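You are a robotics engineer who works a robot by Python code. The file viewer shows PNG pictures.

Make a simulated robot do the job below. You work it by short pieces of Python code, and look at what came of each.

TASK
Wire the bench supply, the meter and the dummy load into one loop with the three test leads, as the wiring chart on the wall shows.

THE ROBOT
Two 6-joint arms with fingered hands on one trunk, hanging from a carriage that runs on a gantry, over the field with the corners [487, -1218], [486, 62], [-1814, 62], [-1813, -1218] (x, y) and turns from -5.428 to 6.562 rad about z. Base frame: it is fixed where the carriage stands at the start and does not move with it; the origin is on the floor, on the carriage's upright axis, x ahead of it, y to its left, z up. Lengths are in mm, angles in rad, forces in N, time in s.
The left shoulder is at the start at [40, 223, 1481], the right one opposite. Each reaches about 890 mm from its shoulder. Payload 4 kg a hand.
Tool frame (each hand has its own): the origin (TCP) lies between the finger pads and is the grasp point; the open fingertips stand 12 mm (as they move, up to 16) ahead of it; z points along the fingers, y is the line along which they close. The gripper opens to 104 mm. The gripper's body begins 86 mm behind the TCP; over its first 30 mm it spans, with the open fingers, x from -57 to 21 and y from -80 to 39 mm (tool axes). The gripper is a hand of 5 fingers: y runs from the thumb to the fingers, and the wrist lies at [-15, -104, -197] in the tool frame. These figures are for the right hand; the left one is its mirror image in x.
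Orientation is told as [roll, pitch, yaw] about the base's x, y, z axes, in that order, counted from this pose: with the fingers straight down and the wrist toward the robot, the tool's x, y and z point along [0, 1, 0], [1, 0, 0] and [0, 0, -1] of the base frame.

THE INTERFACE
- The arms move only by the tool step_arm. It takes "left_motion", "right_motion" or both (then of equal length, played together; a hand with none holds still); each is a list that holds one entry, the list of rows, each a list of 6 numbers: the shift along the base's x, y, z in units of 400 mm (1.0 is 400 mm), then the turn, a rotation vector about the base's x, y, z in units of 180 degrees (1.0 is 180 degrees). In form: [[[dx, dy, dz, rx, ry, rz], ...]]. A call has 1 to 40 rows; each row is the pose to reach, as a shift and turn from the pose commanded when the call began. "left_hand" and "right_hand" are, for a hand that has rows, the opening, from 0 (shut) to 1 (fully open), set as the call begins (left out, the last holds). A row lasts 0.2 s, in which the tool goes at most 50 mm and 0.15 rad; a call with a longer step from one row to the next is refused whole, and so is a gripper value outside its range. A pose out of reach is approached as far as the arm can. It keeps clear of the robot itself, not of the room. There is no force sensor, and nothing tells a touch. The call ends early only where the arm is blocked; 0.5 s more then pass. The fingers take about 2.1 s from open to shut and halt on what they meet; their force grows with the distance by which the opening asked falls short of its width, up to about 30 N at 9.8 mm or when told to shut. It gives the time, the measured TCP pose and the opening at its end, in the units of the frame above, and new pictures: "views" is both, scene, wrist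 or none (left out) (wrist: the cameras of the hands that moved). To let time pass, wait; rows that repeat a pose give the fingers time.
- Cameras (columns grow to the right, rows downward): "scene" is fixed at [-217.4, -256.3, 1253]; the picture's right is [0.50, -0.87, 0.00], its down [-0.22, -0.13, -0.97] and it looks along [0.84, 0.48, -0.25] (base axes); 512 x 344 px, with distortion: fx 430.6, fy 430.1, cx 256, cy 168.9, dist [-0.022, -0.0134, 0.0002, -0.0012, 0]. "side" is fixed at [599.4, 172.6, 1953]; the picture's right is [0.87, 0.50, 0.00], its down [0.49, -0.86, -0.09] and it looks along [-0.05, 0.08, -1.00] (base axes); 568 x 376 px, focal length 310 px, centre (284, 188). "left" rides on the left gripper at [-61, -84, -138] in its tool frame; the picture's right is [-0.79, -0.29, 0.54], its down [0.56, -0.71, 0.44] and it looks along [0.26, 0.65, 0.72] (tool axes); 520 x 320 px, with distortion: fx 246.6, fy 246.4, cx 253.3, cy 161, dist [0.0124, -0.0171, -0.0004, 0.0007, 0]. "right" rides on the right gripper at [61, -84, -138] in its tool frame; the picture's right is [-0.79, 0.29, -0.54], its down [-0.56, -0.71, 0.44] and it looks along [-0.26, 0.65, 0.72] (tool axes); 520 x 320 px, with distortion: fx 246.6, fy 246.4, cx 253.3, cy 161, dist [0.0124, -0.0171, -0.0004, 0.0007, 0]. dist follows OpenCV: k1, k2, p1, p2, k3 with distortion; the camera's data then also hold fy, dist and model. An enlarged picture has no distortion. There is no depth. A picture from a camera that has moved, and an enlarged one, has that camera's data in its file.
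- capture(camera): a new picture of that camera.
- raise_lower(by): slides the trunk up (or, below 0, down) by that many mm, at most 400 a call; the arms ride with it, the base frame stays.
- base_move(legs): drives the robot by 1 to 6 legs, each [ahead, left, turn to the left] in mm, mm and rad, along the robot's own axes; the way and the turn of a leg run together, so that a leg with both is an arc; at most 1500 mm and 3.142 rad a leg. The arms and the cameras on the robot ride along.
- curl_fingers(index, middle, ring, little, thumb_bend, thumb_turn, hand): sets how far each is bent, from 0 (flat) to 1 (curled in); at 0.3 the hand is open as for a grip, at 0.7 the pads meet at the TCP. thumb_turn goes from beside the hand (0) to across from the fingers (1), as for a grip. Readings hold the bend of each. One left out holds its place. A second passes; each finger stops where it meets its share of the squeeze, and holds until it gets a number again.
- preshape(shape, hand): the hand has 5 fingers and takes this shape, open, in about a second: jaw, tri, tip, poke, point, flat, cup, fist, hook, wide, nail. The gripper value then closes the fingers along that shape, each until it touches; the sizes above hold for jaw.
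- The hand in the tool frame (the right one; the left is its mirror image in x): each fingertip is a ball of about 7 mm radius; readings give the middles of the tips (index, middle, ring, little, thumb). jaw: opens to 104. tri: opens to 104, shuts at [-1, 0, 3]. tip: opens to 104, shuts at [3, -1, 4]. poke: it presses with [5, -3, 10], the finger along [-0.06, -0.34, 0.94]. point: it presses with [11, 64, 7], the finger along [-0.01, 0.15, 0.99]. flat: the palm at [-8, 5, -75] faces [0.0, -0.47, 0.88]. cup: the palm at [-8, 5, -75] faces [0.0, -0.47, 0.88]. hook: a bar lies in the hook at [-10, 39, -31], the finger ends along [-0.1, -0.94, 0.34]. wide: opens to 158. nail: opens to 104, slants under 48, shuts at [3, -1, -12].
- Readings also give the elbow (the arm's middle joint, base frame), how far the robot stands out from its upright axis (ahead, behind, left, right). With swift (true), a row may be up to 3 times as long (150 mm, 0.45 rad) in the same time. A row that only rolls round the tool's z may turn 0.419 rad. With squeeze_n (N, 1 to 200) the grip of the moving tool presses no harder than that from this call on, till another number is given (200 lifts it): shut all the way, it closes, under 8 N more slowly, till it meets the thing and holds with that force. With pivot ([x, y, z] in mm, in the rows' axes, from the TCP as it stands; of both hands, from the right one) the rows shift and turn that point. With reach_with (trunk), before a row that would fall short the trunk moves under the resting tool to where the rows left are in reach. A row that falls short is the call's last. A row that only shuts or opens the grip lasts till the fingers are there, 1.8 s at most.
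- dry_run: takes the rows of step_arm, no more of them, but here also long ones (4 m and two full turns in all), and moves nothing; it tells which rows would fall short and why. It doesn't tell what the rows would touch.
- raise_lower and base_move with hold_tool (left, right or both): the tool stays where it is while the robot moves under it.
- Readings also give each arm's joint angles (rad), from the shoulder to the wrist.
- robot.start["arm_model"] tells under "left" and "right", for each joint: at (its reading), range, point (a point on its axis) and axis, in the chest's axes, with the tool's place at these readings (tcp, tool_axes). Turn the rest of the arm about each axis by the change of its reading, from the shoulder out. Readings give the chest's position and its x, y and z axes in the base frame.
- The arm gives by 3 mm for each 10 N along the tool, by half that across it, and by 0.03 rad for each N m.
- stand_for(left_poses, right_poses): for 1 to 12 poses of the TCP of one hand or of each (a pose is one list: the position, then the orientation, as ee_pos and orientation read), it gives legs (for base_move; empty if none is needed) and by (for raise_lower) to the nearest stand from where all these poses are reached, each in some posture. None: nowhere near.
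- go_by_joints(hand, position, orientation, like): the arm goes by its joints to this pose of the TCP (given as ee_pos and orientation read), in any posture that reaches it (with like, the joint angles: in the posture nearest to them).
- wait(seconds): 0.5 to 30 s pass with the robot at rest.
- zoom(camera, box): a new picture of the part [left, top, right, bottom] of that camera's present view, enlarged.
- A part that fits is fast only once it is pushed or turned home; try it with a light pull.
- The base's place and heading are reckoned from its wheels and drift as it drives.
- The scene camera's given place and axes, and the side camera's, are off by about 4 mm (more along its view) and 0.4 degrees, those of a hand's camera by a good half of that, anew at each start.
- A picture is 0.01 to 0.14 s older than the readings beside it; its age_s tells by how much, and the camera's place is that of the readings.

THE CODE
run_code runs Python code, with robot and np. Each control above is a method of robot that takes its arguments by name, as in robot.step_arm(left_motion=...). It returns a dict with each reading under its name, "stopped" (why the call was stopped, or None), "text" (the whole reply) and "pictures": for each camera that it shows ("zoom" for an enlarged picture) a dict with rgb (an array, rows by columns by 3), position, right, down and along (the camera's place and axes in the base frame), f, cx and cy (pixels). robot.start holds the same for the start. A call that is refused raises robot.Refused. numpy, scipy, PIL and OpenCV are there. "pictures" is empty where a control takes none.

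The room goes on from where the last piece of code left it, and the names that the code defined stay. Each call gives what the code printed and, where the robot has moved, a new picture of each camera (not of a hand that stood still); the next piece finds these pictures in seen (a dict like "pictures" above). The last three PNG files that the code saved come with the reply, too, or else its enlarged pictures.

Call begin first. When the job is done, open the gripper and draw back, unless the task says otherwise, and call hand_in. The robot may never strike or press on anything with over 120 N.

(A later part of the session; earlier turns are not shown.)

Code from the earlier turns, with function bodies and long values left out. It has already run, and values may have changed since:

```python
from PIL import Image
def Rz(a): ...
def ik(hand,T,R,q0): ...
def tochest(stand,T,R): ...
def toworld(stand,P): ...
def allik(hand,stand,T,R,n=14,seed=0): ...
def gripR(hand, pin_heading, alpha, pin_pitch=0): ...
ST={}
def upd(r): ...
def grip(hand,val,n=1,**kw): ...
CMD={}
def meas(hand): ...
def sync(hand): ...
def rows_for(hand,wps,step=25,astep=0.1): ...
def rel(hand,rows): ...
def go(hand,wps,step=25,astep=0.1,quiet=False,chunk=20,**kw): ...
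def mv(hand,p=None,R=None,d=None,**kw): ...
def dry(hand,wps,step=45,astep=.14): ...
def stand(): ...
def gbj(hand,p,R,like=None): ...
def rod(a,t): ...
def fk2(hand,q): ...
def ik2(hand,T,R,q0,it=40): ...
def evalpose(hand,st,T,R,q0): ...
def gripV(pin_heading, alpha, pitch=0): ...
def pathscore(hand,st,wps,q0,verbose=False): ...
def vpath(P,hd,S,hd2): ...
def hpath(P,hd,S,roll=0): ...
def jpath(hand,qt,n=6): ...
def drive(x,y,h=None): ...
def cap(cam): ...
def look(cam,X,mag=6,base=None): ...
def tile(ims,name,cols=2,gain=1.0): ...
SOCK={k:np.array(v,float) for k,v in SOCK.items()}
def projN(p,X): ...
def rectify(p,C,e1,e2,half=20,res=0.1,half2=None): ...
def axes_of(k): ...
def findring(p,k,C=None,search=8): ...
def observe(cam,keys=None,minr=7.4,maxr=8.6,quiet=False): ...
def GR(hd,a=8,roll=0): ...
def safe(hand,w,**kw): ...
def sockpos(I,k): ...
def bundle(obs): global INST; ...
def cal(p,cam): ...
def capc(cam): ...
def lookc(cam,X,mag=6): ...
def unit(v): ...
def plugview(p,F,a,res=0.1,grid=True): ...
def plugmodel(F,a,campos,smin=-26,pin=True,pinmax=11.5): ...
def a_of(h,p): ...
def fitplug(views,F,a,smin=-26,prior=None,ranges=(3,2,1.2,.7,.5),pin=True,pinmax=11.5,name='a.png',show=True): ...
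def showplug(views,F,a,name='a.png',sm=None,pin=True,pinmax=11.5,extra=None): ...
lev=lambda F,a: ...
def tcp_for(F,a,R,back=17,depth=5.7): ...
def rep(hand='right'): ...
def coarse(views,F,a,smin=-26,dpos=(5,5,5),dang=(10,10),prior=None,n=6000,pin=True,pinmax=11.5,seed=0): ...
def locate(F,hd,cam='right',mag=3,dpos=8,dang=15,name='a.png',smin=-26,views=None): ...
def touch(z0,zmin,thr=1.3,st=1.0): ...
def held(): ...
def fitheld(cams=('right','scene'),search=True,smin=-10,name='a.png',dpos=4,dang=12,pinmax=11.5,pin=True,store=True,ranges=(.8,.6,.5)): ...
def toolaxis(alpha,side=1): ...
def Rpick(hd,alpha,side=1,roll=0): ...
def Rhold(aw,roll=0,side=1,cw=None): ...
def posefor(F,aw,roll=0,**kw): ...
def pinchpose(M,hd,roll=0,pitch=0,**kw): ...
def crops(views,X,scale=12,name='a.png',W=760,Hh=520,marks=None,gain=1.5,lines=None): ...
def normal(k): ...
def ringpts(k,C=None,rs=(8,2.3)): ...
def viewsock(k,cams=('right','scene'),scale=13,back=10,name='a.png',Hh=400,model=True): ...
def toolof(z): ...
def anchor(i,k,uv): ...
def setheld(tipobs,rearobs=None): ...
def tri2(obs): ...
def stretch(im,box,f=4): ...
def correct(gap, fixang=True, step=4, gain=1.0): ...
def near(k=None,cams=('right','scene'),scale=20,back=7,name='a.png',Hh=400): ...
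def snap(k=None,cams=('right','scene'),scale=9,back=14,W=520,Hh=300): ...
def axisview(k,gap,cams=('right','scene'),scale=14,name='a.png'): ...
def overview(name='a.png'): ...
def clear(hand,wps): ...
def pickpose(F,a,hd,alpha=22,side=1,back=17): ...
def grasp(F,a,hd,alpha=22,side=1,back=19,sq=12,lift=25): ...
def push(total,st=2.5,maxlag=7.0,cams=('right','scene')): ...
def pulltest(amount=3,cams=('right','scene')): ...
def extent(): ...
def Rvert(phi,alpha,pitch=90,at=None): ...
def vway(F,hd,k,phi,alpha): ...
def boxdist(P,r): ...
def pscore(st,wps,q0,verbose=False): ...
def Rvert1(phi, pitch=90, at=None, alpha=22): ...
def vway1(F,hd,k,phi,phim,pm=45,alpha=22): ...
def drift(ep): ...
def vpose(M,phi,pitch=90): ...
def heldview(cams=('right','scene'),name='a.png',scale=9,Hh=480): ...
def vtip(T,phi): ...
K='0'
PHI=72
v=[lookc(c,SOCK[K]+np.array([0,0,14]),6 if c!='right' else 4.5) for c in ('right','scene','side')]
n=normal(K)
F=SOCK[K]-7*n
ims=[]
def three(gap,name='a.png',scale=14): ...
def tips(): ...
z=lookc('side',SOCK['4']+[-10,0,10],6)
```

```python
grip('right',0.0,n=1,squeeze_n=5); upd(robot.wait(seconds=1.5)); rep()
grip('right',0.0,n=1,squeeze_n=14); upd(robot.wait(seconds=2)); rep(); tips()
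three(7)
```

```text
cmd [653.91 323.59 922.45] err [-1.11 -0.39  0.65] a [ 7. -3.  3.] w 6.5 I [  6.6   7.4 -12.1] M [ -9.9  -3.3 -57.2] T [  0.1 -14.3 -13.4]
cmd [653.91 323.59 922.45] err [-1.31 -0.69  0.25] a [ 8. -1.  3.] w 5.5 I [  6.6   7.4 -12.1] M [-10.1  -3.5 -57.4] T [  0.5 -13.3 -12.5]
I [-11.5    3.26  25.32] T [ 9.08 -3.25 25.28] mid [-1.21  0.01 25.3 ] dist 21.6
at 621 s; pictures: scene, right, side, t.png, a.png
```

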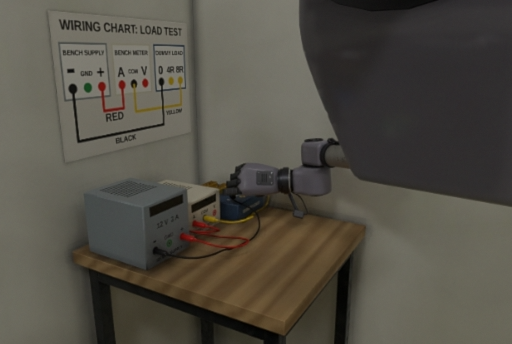

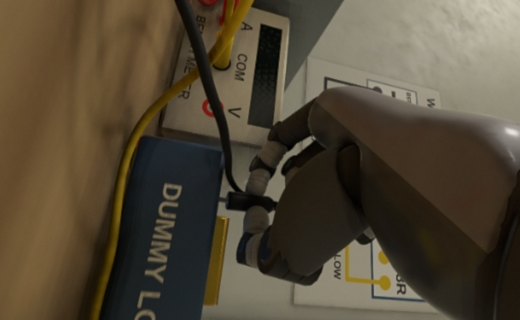

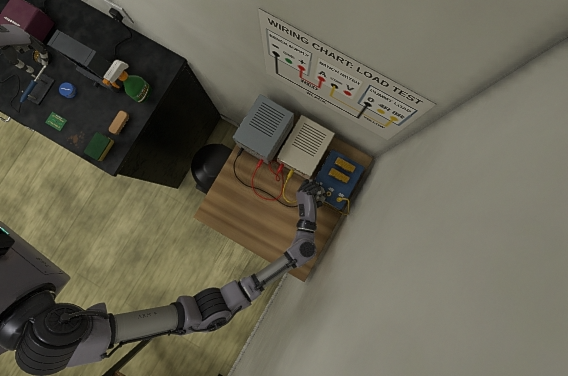

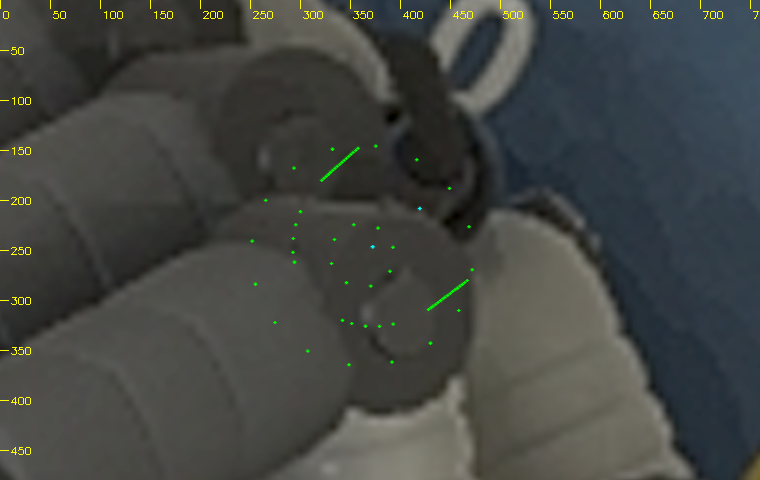

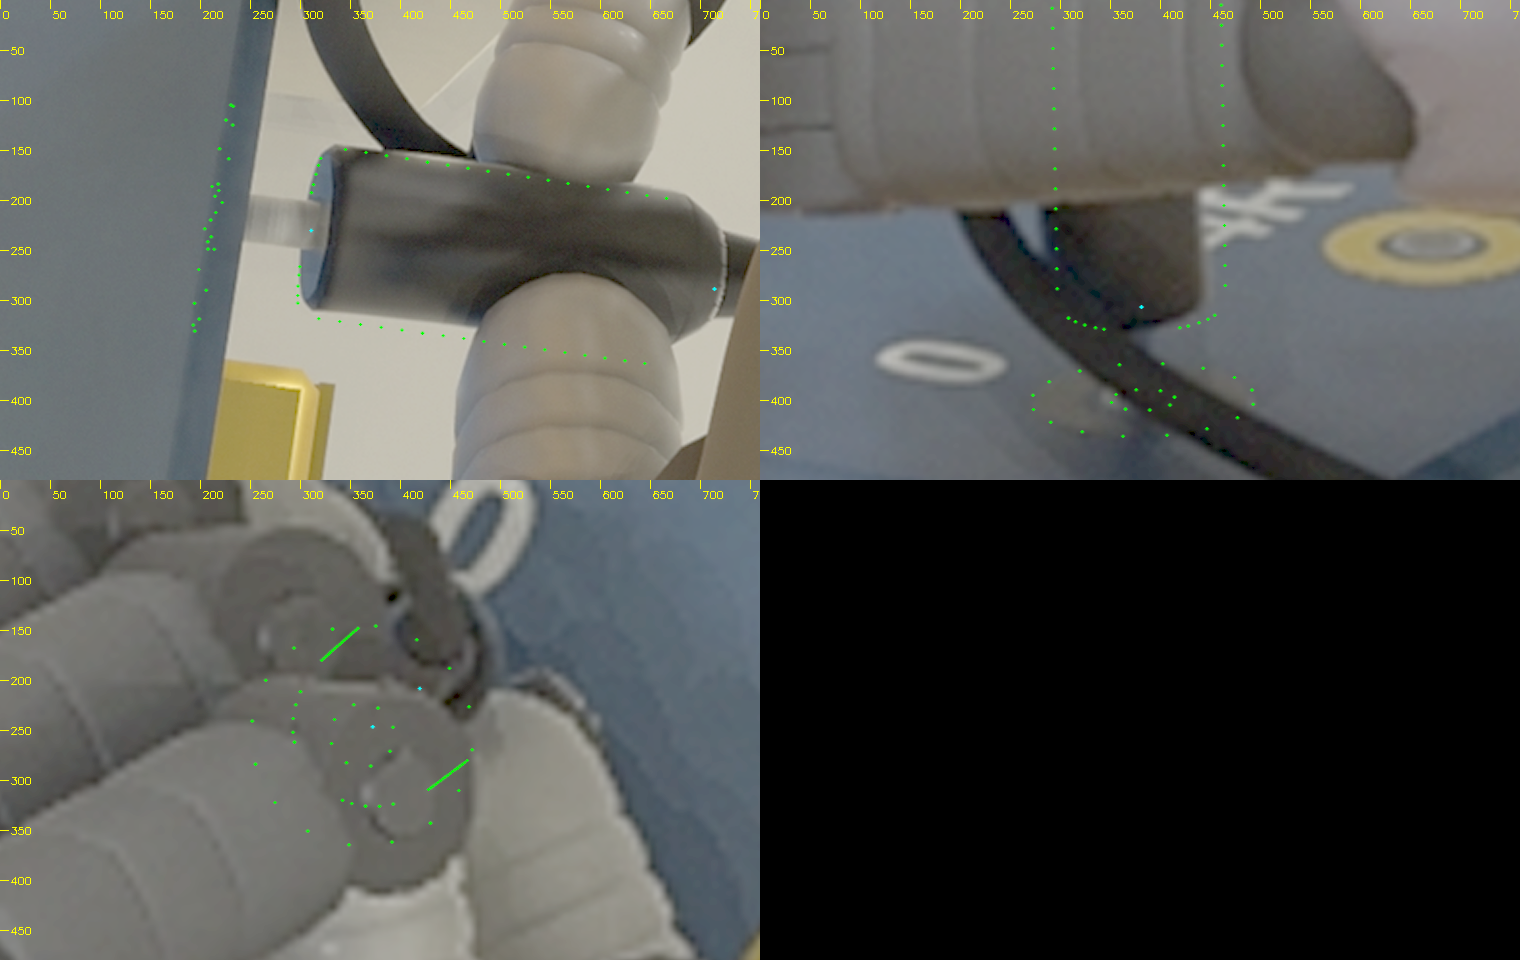

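```python
mv('right',d=np.array([0.7,-2.5,0]),quiet=True,step=1.0); upd(robot.wait(seconds=.6)); rep(); tips()
three(7)
```

```text
cmd [654.61 321.09 922.45] err [-1.11  0.21  0.65] a [ 8. -1.  3.] w 4.4 I [  6.6   7.4 -12.1] M [ -9.5  -2.7 -58.8] T [  0.  -13.1 -12.3]
I [-10.6    1.66  25.72] T [10.04 -4.49 26.12] mid [-0.28 -1.41 25.92] dist 21.5
at 623 s; pictures: scene, side, t.png, a.png
```

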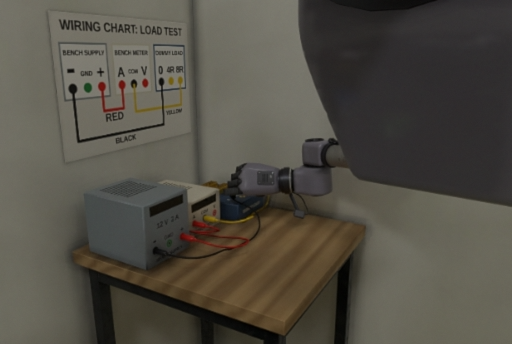

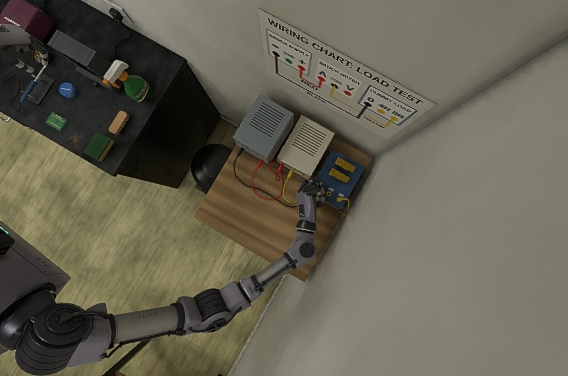

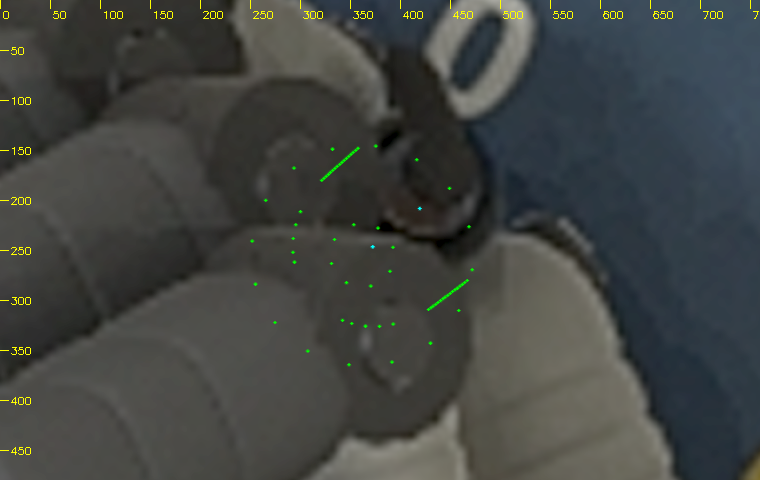

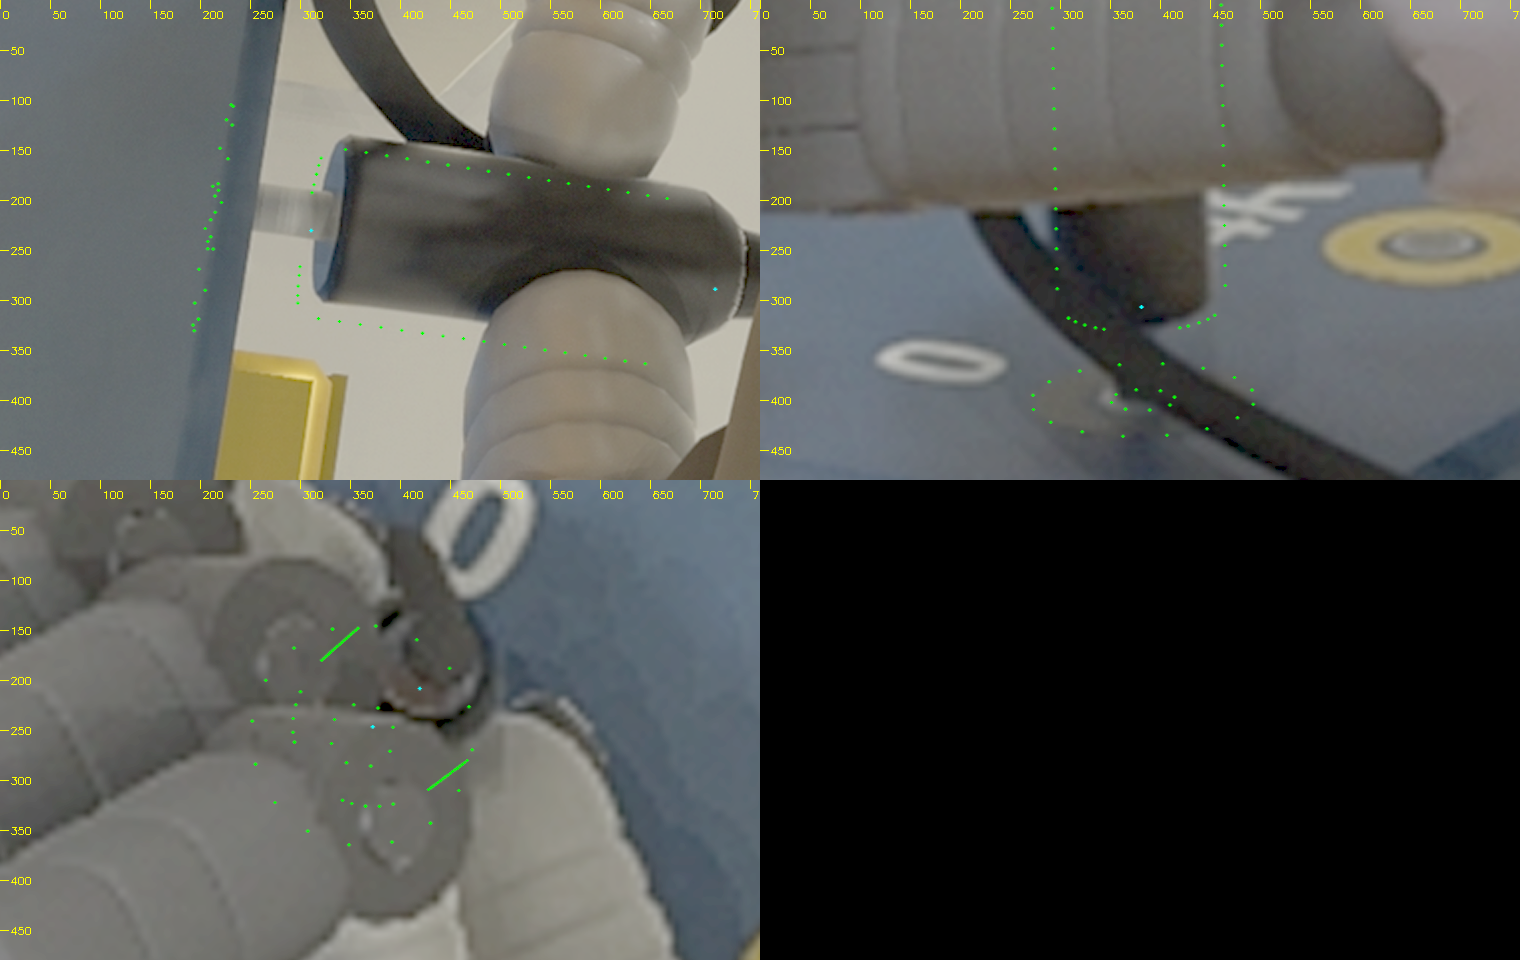

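```python
mv('right',d=np.array([0.3,-1.2,0]),quiet=True,step=1.0); upd(robot.wait(seconds=.4)); rep()
def push2(total,st=1.5,maxlag=7,minw=2.5):
    n=normal(K); done=0; p0=meas('right')[0]
    while done<total-1e-6:
        mv('right',d=n*st,quiet=True,step=1.0); done+=st; upd(robot.wait(seconds=.5))
        p=meas('right')[0]; e=p-CMD['right'][0]; print('pushed',done,'moved',round((p-p0)@n,1),'err',e,'w',ST['right_gripper_width'])
        if -e@n>maxlag or ST['right_gripper_width']<minw: break
push2(6); tips(); three(5)
```

```text
Traceback (most recent call last):
  File "code144", line 1, in <module>
    mv('right',d=np.array([0.3,-1.2,0]),quiet=True,step=1.0); upd(robot.wait(seconds=.4)); rep()
                                                                  ~~~~~~~~~~^^^^^^^^^^^^
Refused: 0.4 is not a number from 0.5 to 30
at 624 s; pictures: scene, side
```

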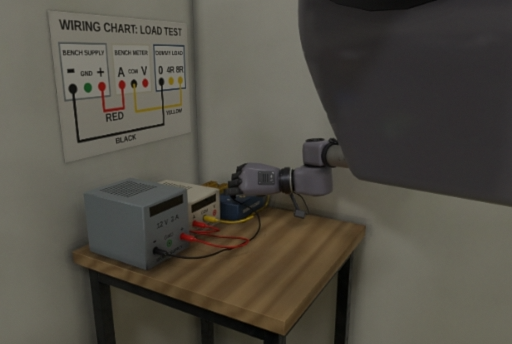

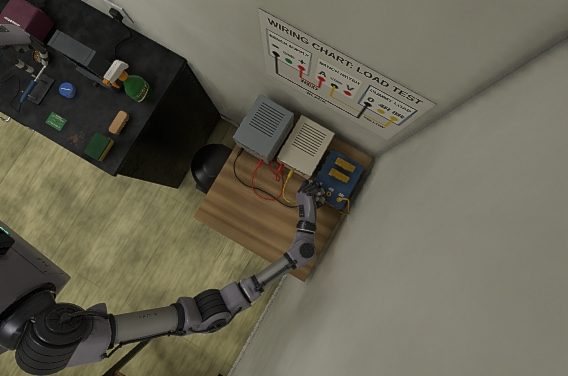

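```python
upd(robot.wait(seconds=.5)); rep()
def push2(total,st=1.5,maxlag=7,minw=2.5):
    n=normal(K); done=0; p0=meas('right')[0]
    while done<total-1e-6:
        mv('right',d=n*st,quiet=True,step=1.0); done+=st; upd(robot.wait(seconds=.5))
        p=meas('right')[0]; e=p-CMD['right'][0]; print('pushed',done,'moved',round((p-p0)@n,1),'err',e,'w',ST['right_gripper_width'])
        if -e@n>maxlag or ST['right_gripper_width']<minw: break
push2(6); tips(); three(5)
```

```text
cmd [654.91 319.89 922.45] err [-1.41  0.01  0.95] a [ 8. -1.  3.] w 4.3 I [  6.6   7.4 -12.1] M [ -9.5  -2.7 -58.8] T [  0.  -13.1 -12.3]
pushed 1.5 moved 1.7 err [-0.51 -0.19  0.75] w 4.1
pushed 3.0 moved 2.8 err [-0.31  0.41  1.15] w 4.1
pushed 4.5 moved 3.2 err [-0.41  0.61  2.25] w 4.2
pushed 6.0 moved 3.3 err [0.19 1.51 3.65] w 4.2
I [-9.    1.76 22.76] T [11.35 -5.02 24.86] mid [ 1.17 -1.63 23.81] dist 21.5
at 629 s; pictures: scene, right, side, t.png, a.png
```

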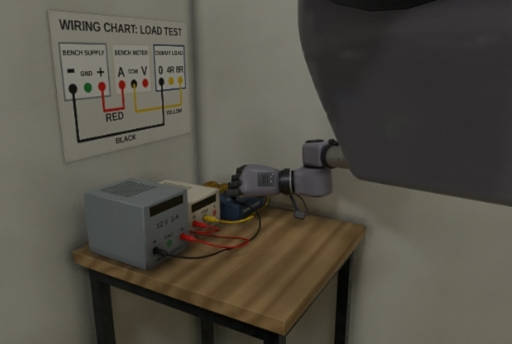

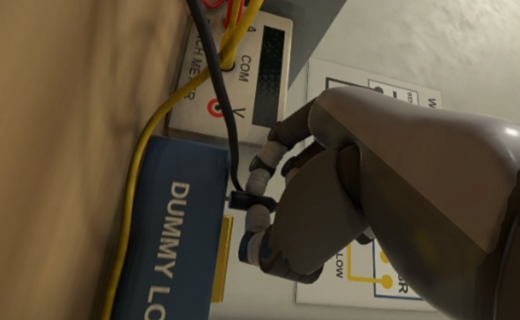

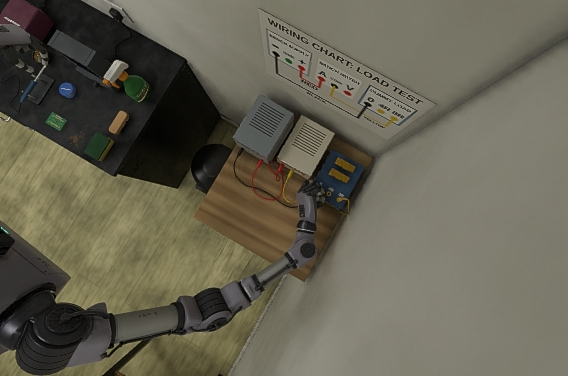

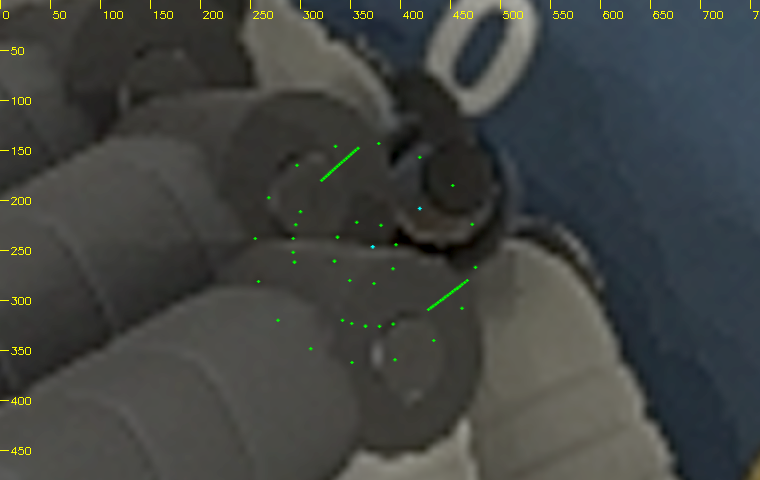

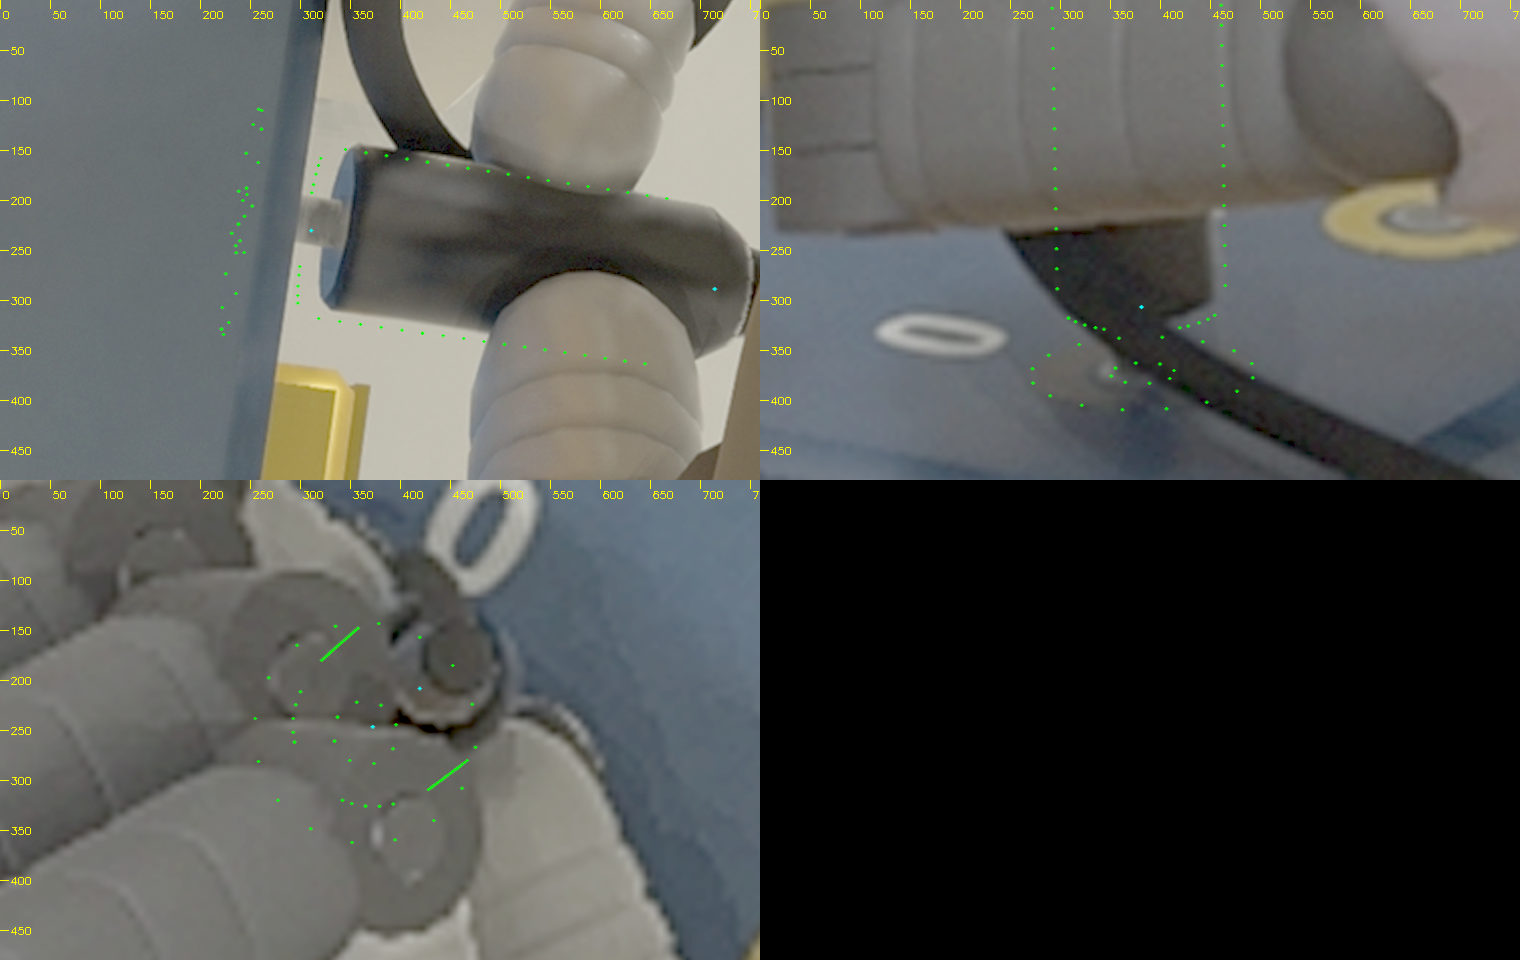

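```python
mv('right',d=np.array([-0.6,-1.3,0]),quiet=True,step=1.0); upd(robot.wait(seconds=.5)); rep()
push2(4.5,maxlag=7); tips(); three(3)
```

```text
cmd [654.31 318.59 916.45] err [-0.01  0.81  2.85] a [ 4. -2.  3.] w 4.1 I [  6.6   7.4 -12.1] M [ -9.5  -2.7 -58.8] T [ -1.3 -12.6 -13.5]
pushed 1.5 moved 0.9 err [0.49 0.31 3.45] w 3.7
pushed 3.0 moved 2.1 err [0.19 0.31 3.75] w 3.7
pushed 4.5 moved 4.1 err [-0.61  0.71  3.25] w 3.7
I [-10.4   -0.34  17.84] T [ 8.03 -6.98 21.28] mid [-1.18 -3.66 19.56] dist 19.9
at 634 s; pictures: scene, right, side, t.png, a.png
```

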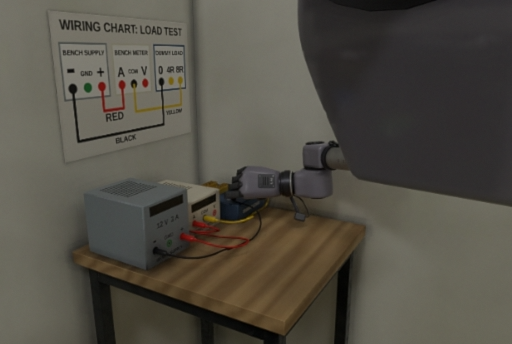

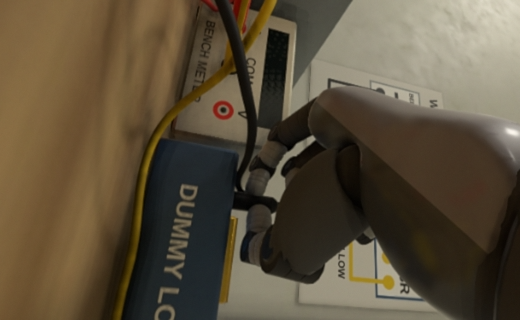

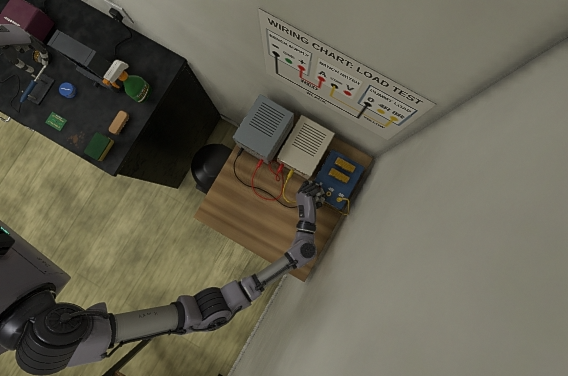

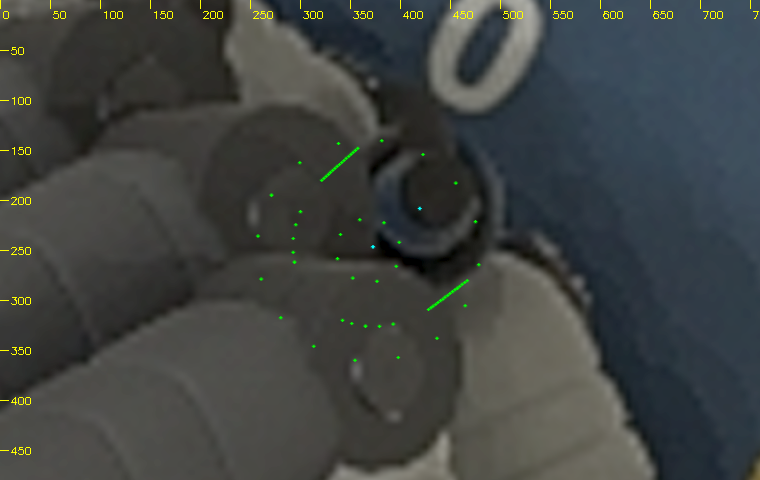

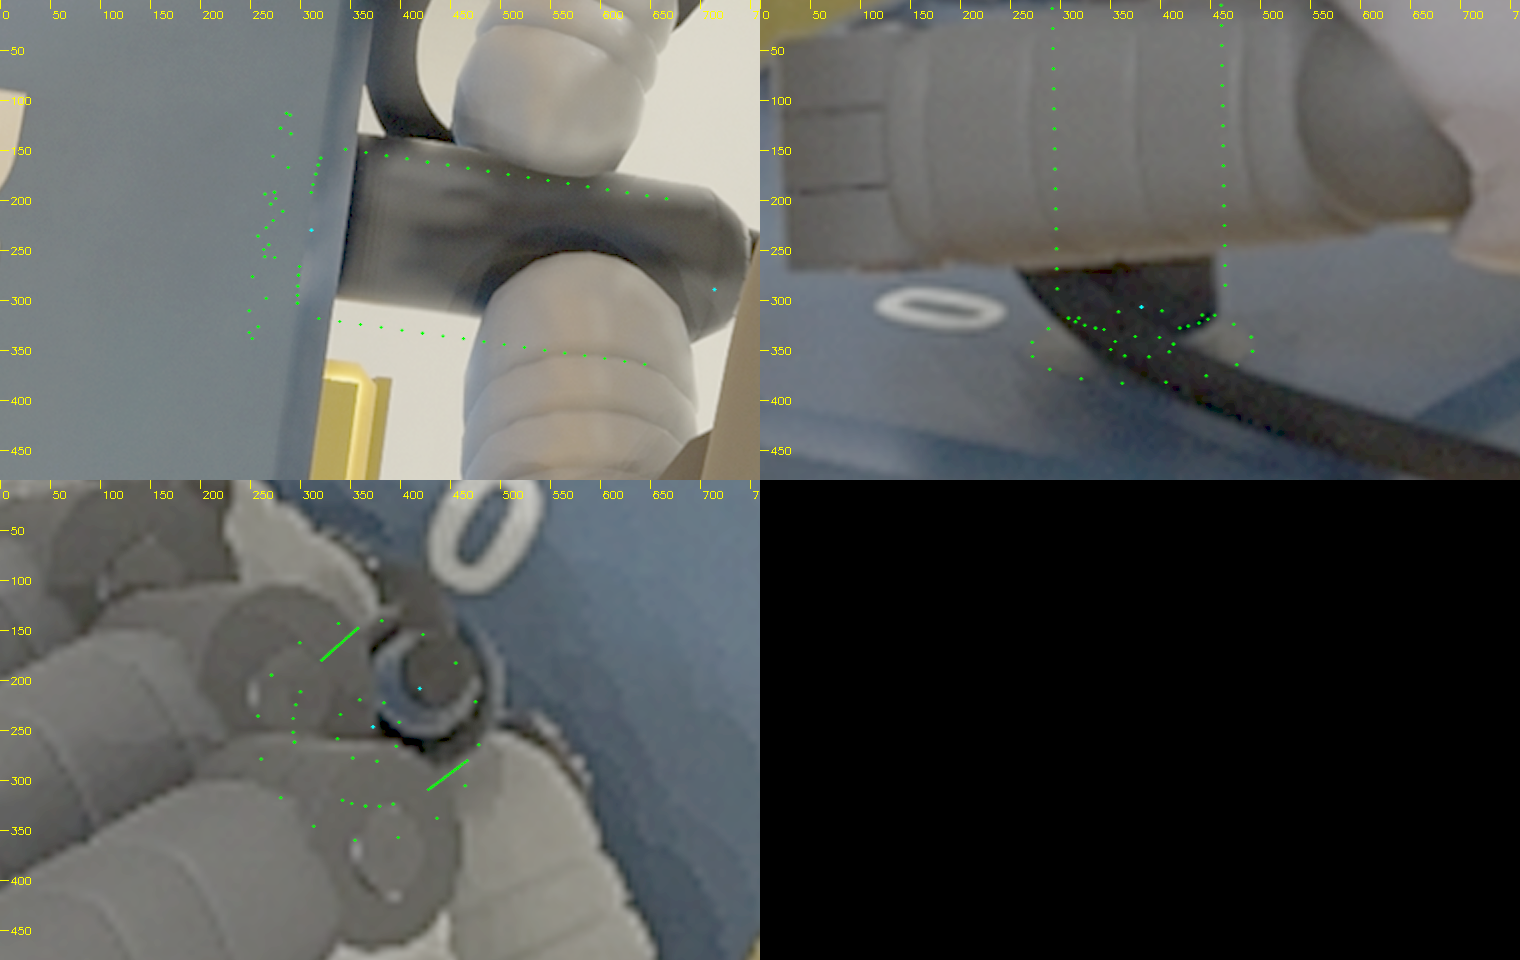

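```python
push2(4.5,maxlag=6.5); tips(); rep(); print(ST['right_joint angles']); three(0)
```

```text
pushed 1.5 moved 0.9 err [0.59 1.81 3.85] w 4.1
pushed 3.0 moved 2.0 err [ 1.39 -0.29  4.25] w 4.1
pushed 4.5 moved 2.4 err [ 1.39 -0.19  5.35] w 3.8
I [-8.39 -1.26 15.43] T [10.06 -7.87 18.86] mid [ 0.84 -4.57 17.14] dist 19.9
cmd [654.31 318.59 907.45] err [ 1.39 -0.19  5.35] a [ 5. -2.  4.] w 3.8 I [  6.6   7.4 -12.1] M [ -9.5  -2.7 -58.8] T [ -1.8 -10.5 -14.3]
[0.384, 0.634, 0.0, 0.935, 2.168, -0.812, -2.824]
at 638 s; pictures: scene, side, t.png, a.png
```

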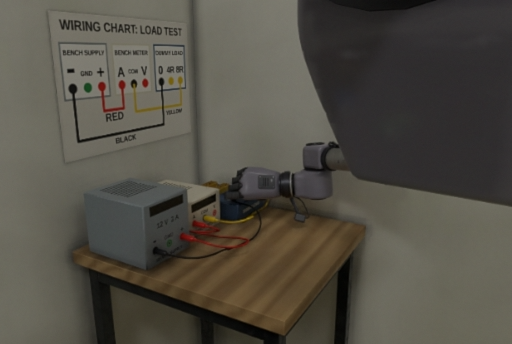

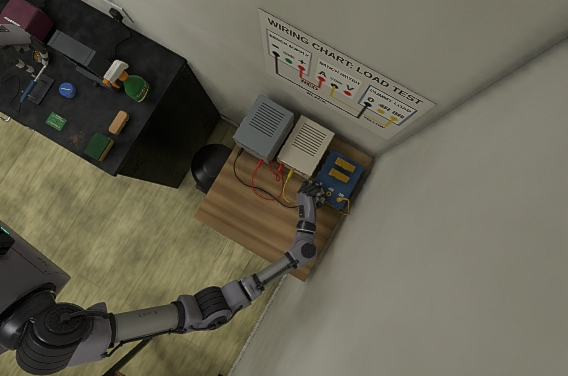

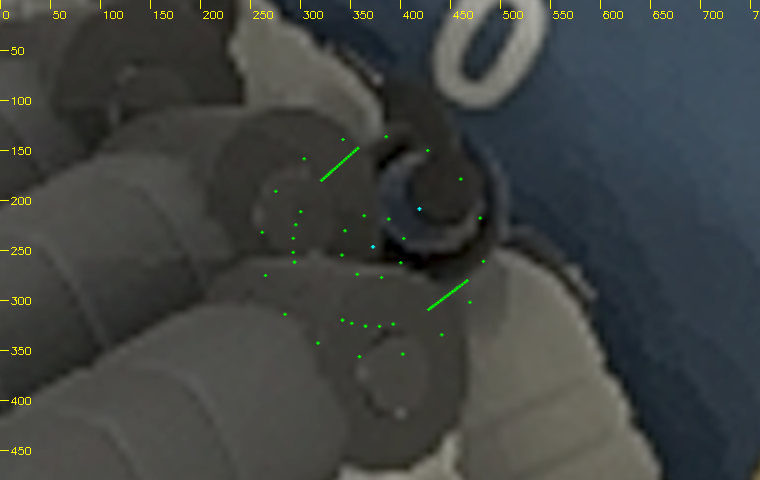

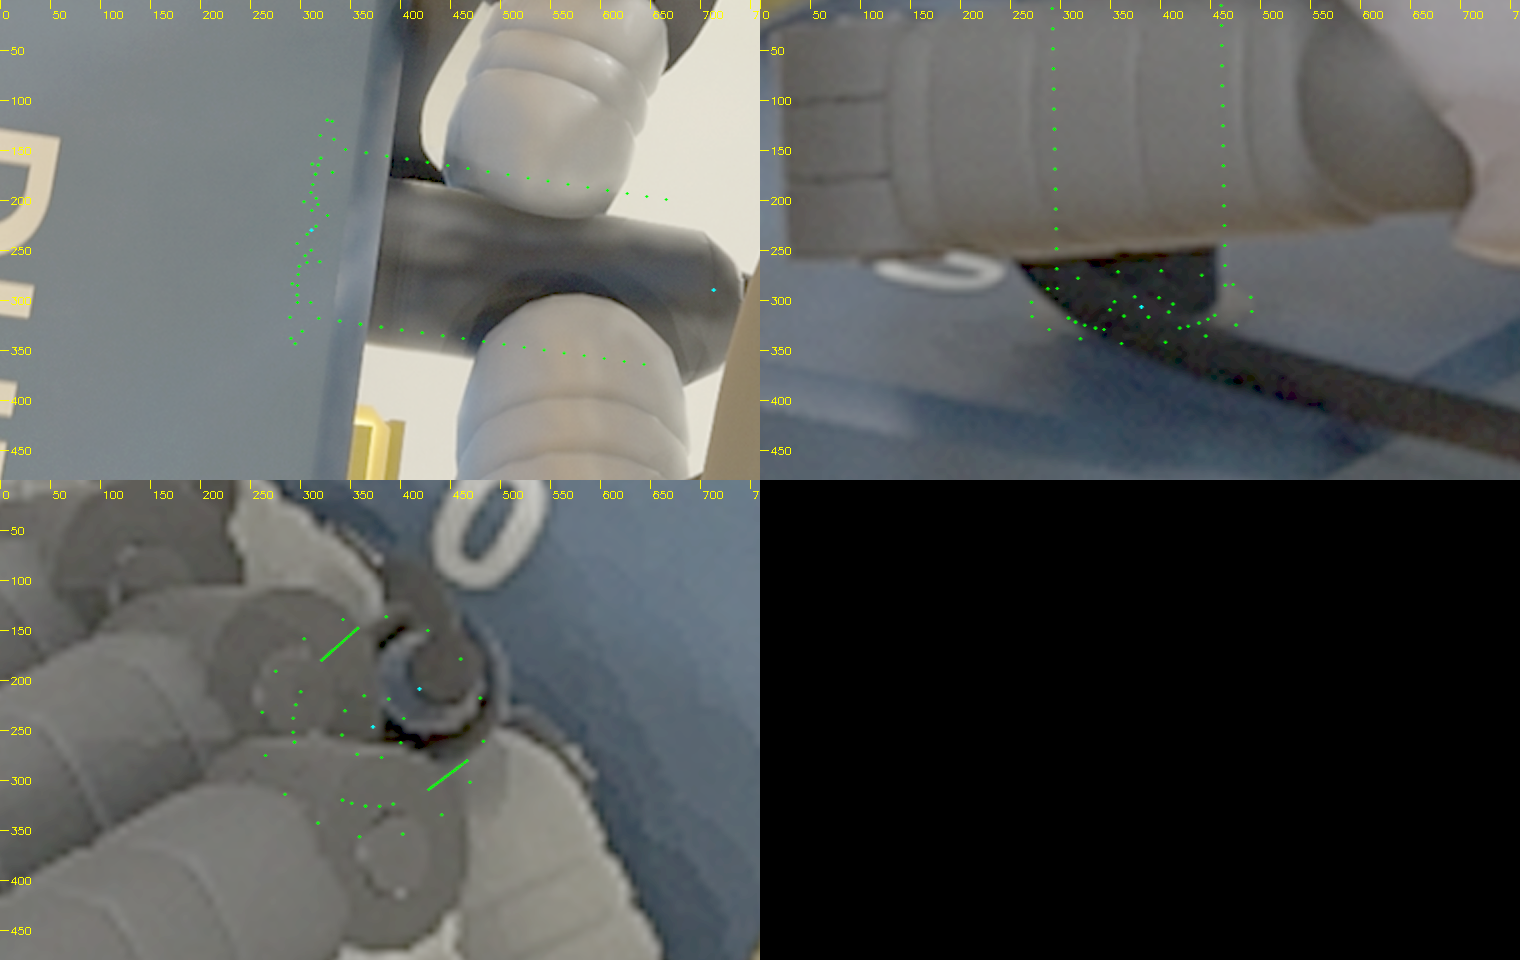

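```python
a0=snap(cams=('right','scene'))
push2(1.5,maxlag=7.5); a1=snap(cams=('right','scene')); tile([a0,a1],'b.png',cols=2,gain=1.6)
pulltest(); rep()
```

```text
pushed 1.5 moved 0.8 err [0.99 0.81 6.05] w 3.9
cmd [654.56 318.79 912.  ] err [0.84 0.51 1.1 ] a [ 4. -0.  1.] w 3.7 I [  6.8   6.8 -11.2] M [ -9.5  -2.7 -58.8] T [ -1.8 -10.5 -14.3]
cmd [654.56 318.79 915.  ] err [-1.56 -0.69  0.  ] a [ 4. -5.  0.] w 3.0 I [  5.9   7.7 -11. ] M [ -9.5  -2.7 -58.8] T [ -2.3 -12.6 -13.1]
cmd [654.56 318.79 908.  ] err [-0.56  1.01  5.7 ] a [ 6. -1.  3.] w 3.5 I [  6.3   7.2 -12.2] M [ -9.5  -2.7 -58.8] T [ -2.1 -11.5 -12.9]
cmd [654.56 318.79 912.5 ] err [-0.76  0.51  1.8 ] a [ 5. -3.  1.] w 3.3 I [  6.3   6.6 -10.9] M [ -9.5  -2.7 -58.8] T [ -0.9 -11.9 -12.7]
at 645 s; pictures: scene, side, b.png, t.png, c.png
```

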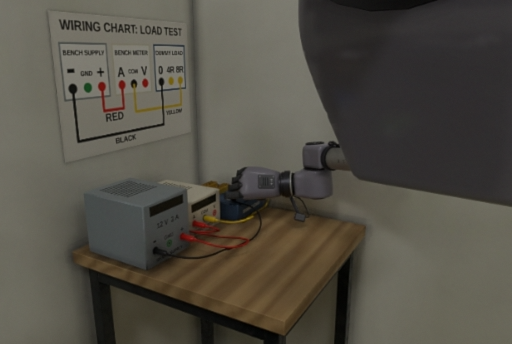

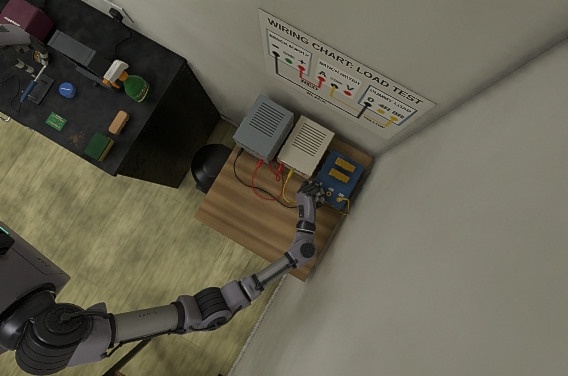

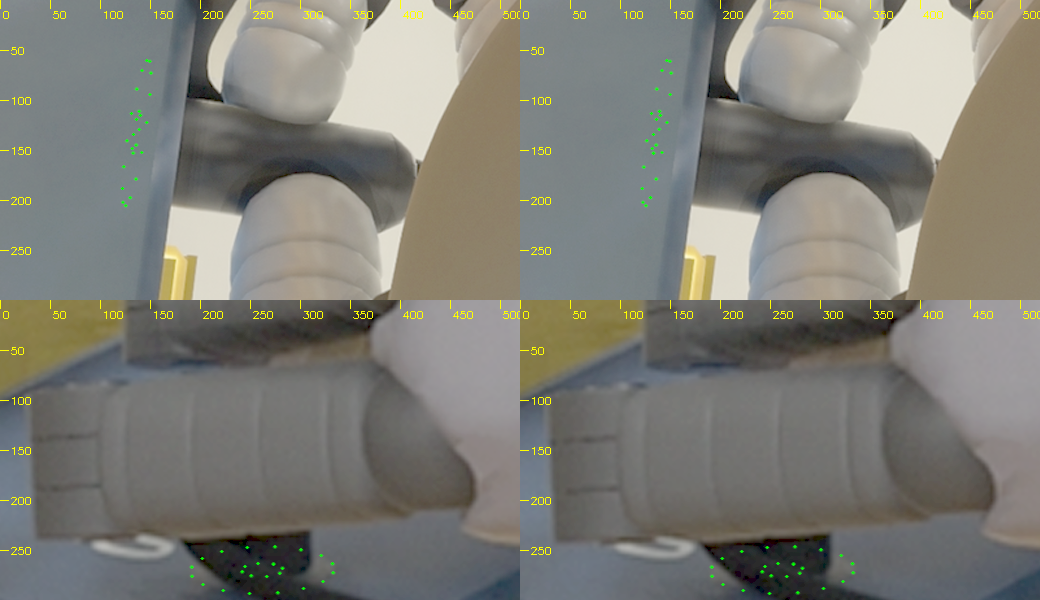

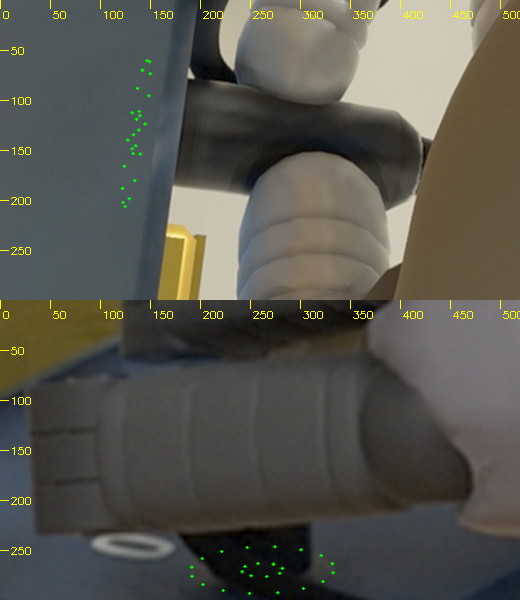

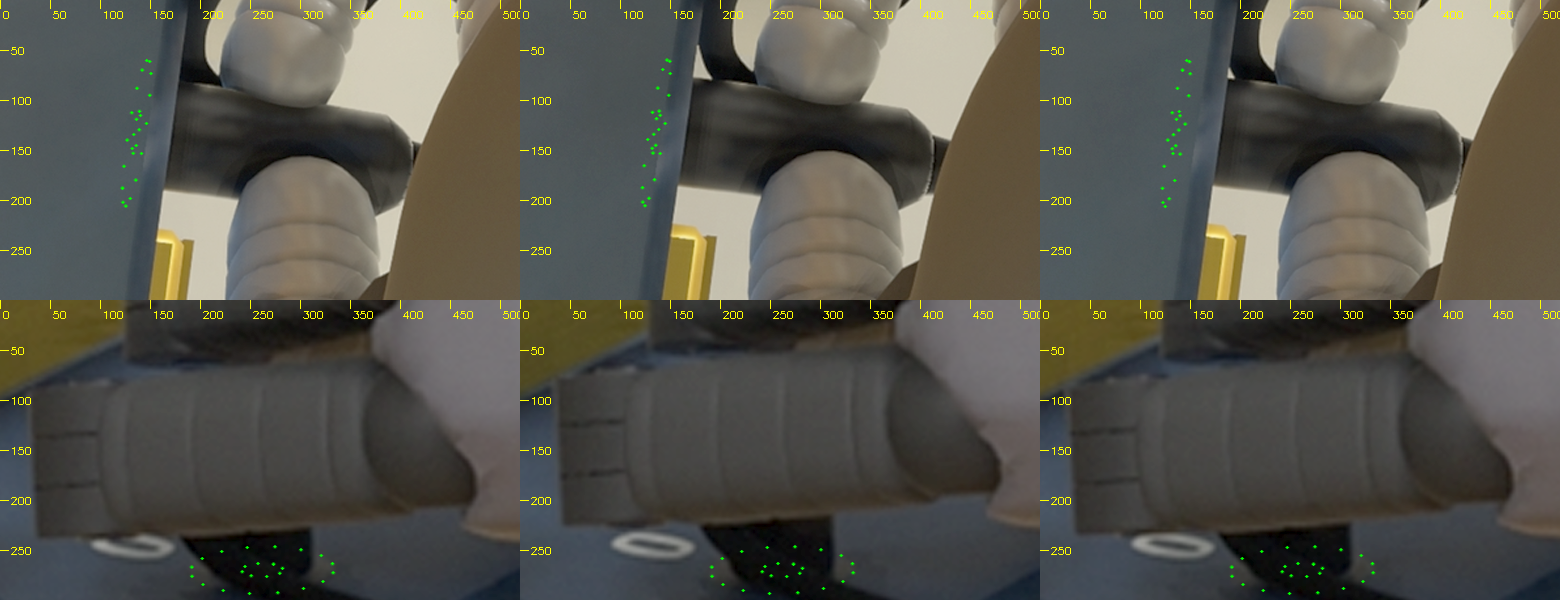

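```python
grip('right',0.14); rep()
u=np.array([np.cos(np.radians(PHI)),np.sin(np.radians(PHI)),0])
mv('right',d=-u*12+np.array([0,0,4]),quiet=True,step=3)
mv('right',d=-u*16+np.array([0,0,20]),quiet=True,step=4); upd(robot.wait(seconds=.8)); rep()
near(scale=16,back=9,Hh=440)
```

```text
cmd [654.56 318.79 912.5 ] err [0.14 0.01 1.8 ] a [ 1. -4.  1.] w 16.9 I [  7.3  15.1 -11.7] M [ -9.6  -2.8 -46.9] T [  1.  -16.2 -13.9]
cmd [645.91 292.16 936.5 ] err [-0.61  0.24 -0.2 ] a [ 1. -4.  1.] w 15.1 I [  7.6  13.5 -11.8] M [ -9.6  -2.8 -46.9] T [  1.  -16.2 -13.9]
model centre [233.98 200.24]
model centre [382.16 356.51]
at 650 s; pictures: scene, right, side, a.png
```

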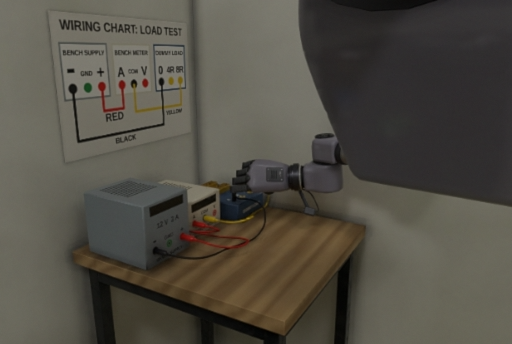

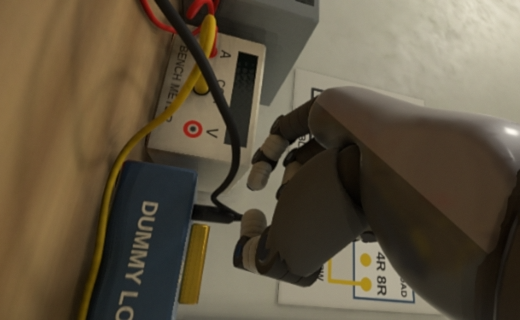

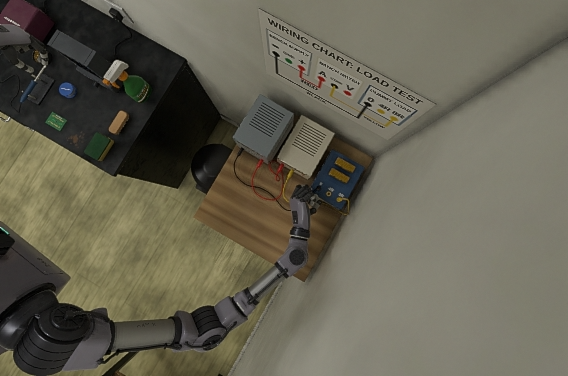

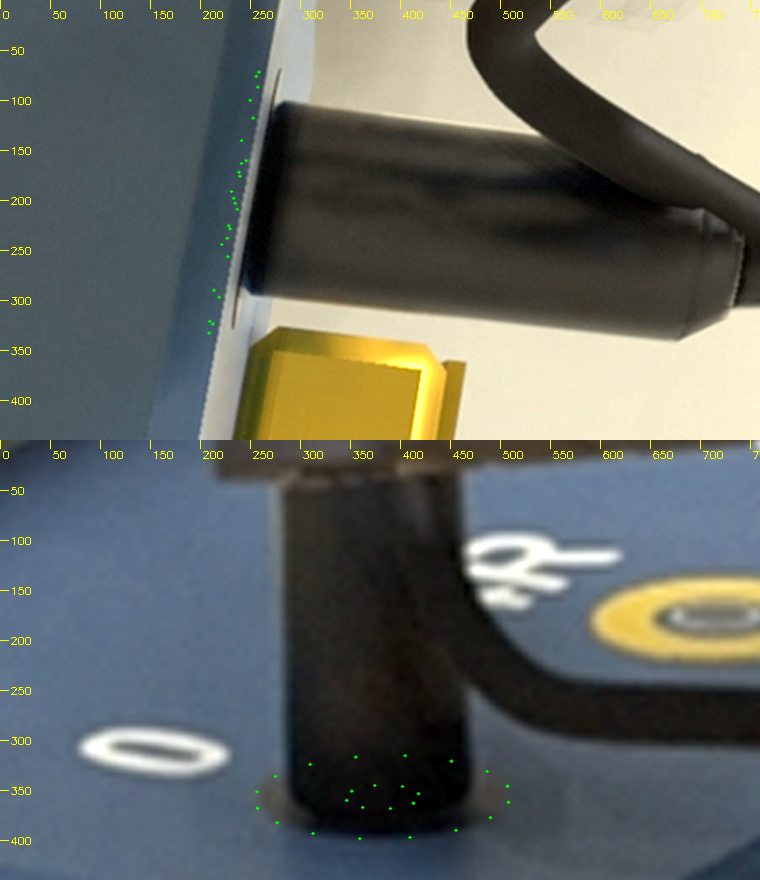

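```python
mv('right',d=-u*10+np.array([0,0,25]),quiet=True,step=6)
wp=[(CMD['right'][0]+np.array([-30,-70,45.]),CMD['right'][1])]
clear('right',wp); safe('right',wp,step=15); upd(robot.wait(seconds=2)); rep(); overview()
```

```text
wall 64 margin 0.07 q [-0.21  1.1   0.    1.68  2.79 -0.35 -2.9 ] wrist [ 658.   -1. 1056.] hous [ 669.   10. 1129.] elbow [ 634. -294. 1179.] cam [628.  44. 973.]
right at [ 612.2  211.9 1007.4] err [-0.62 -0.75  0.9 ] aerr [ 1. -4.  1.] q [-0.216, 1.112, 0.0, 1.686, 2.833, -0.349, -2.93] w 15.4
cmd [ 612.82  212.65 1006.5 ] err [-0.22 -0.65  0.7 ] a [ 1. -4.  1.] w 15.4 I [  7.6  13.5 -11.8] M [ -9.6  -2.8 -46.9] T [  1.  -16.2 -13.9]
at 655 s; pictures: scene, right, side, a.png
```

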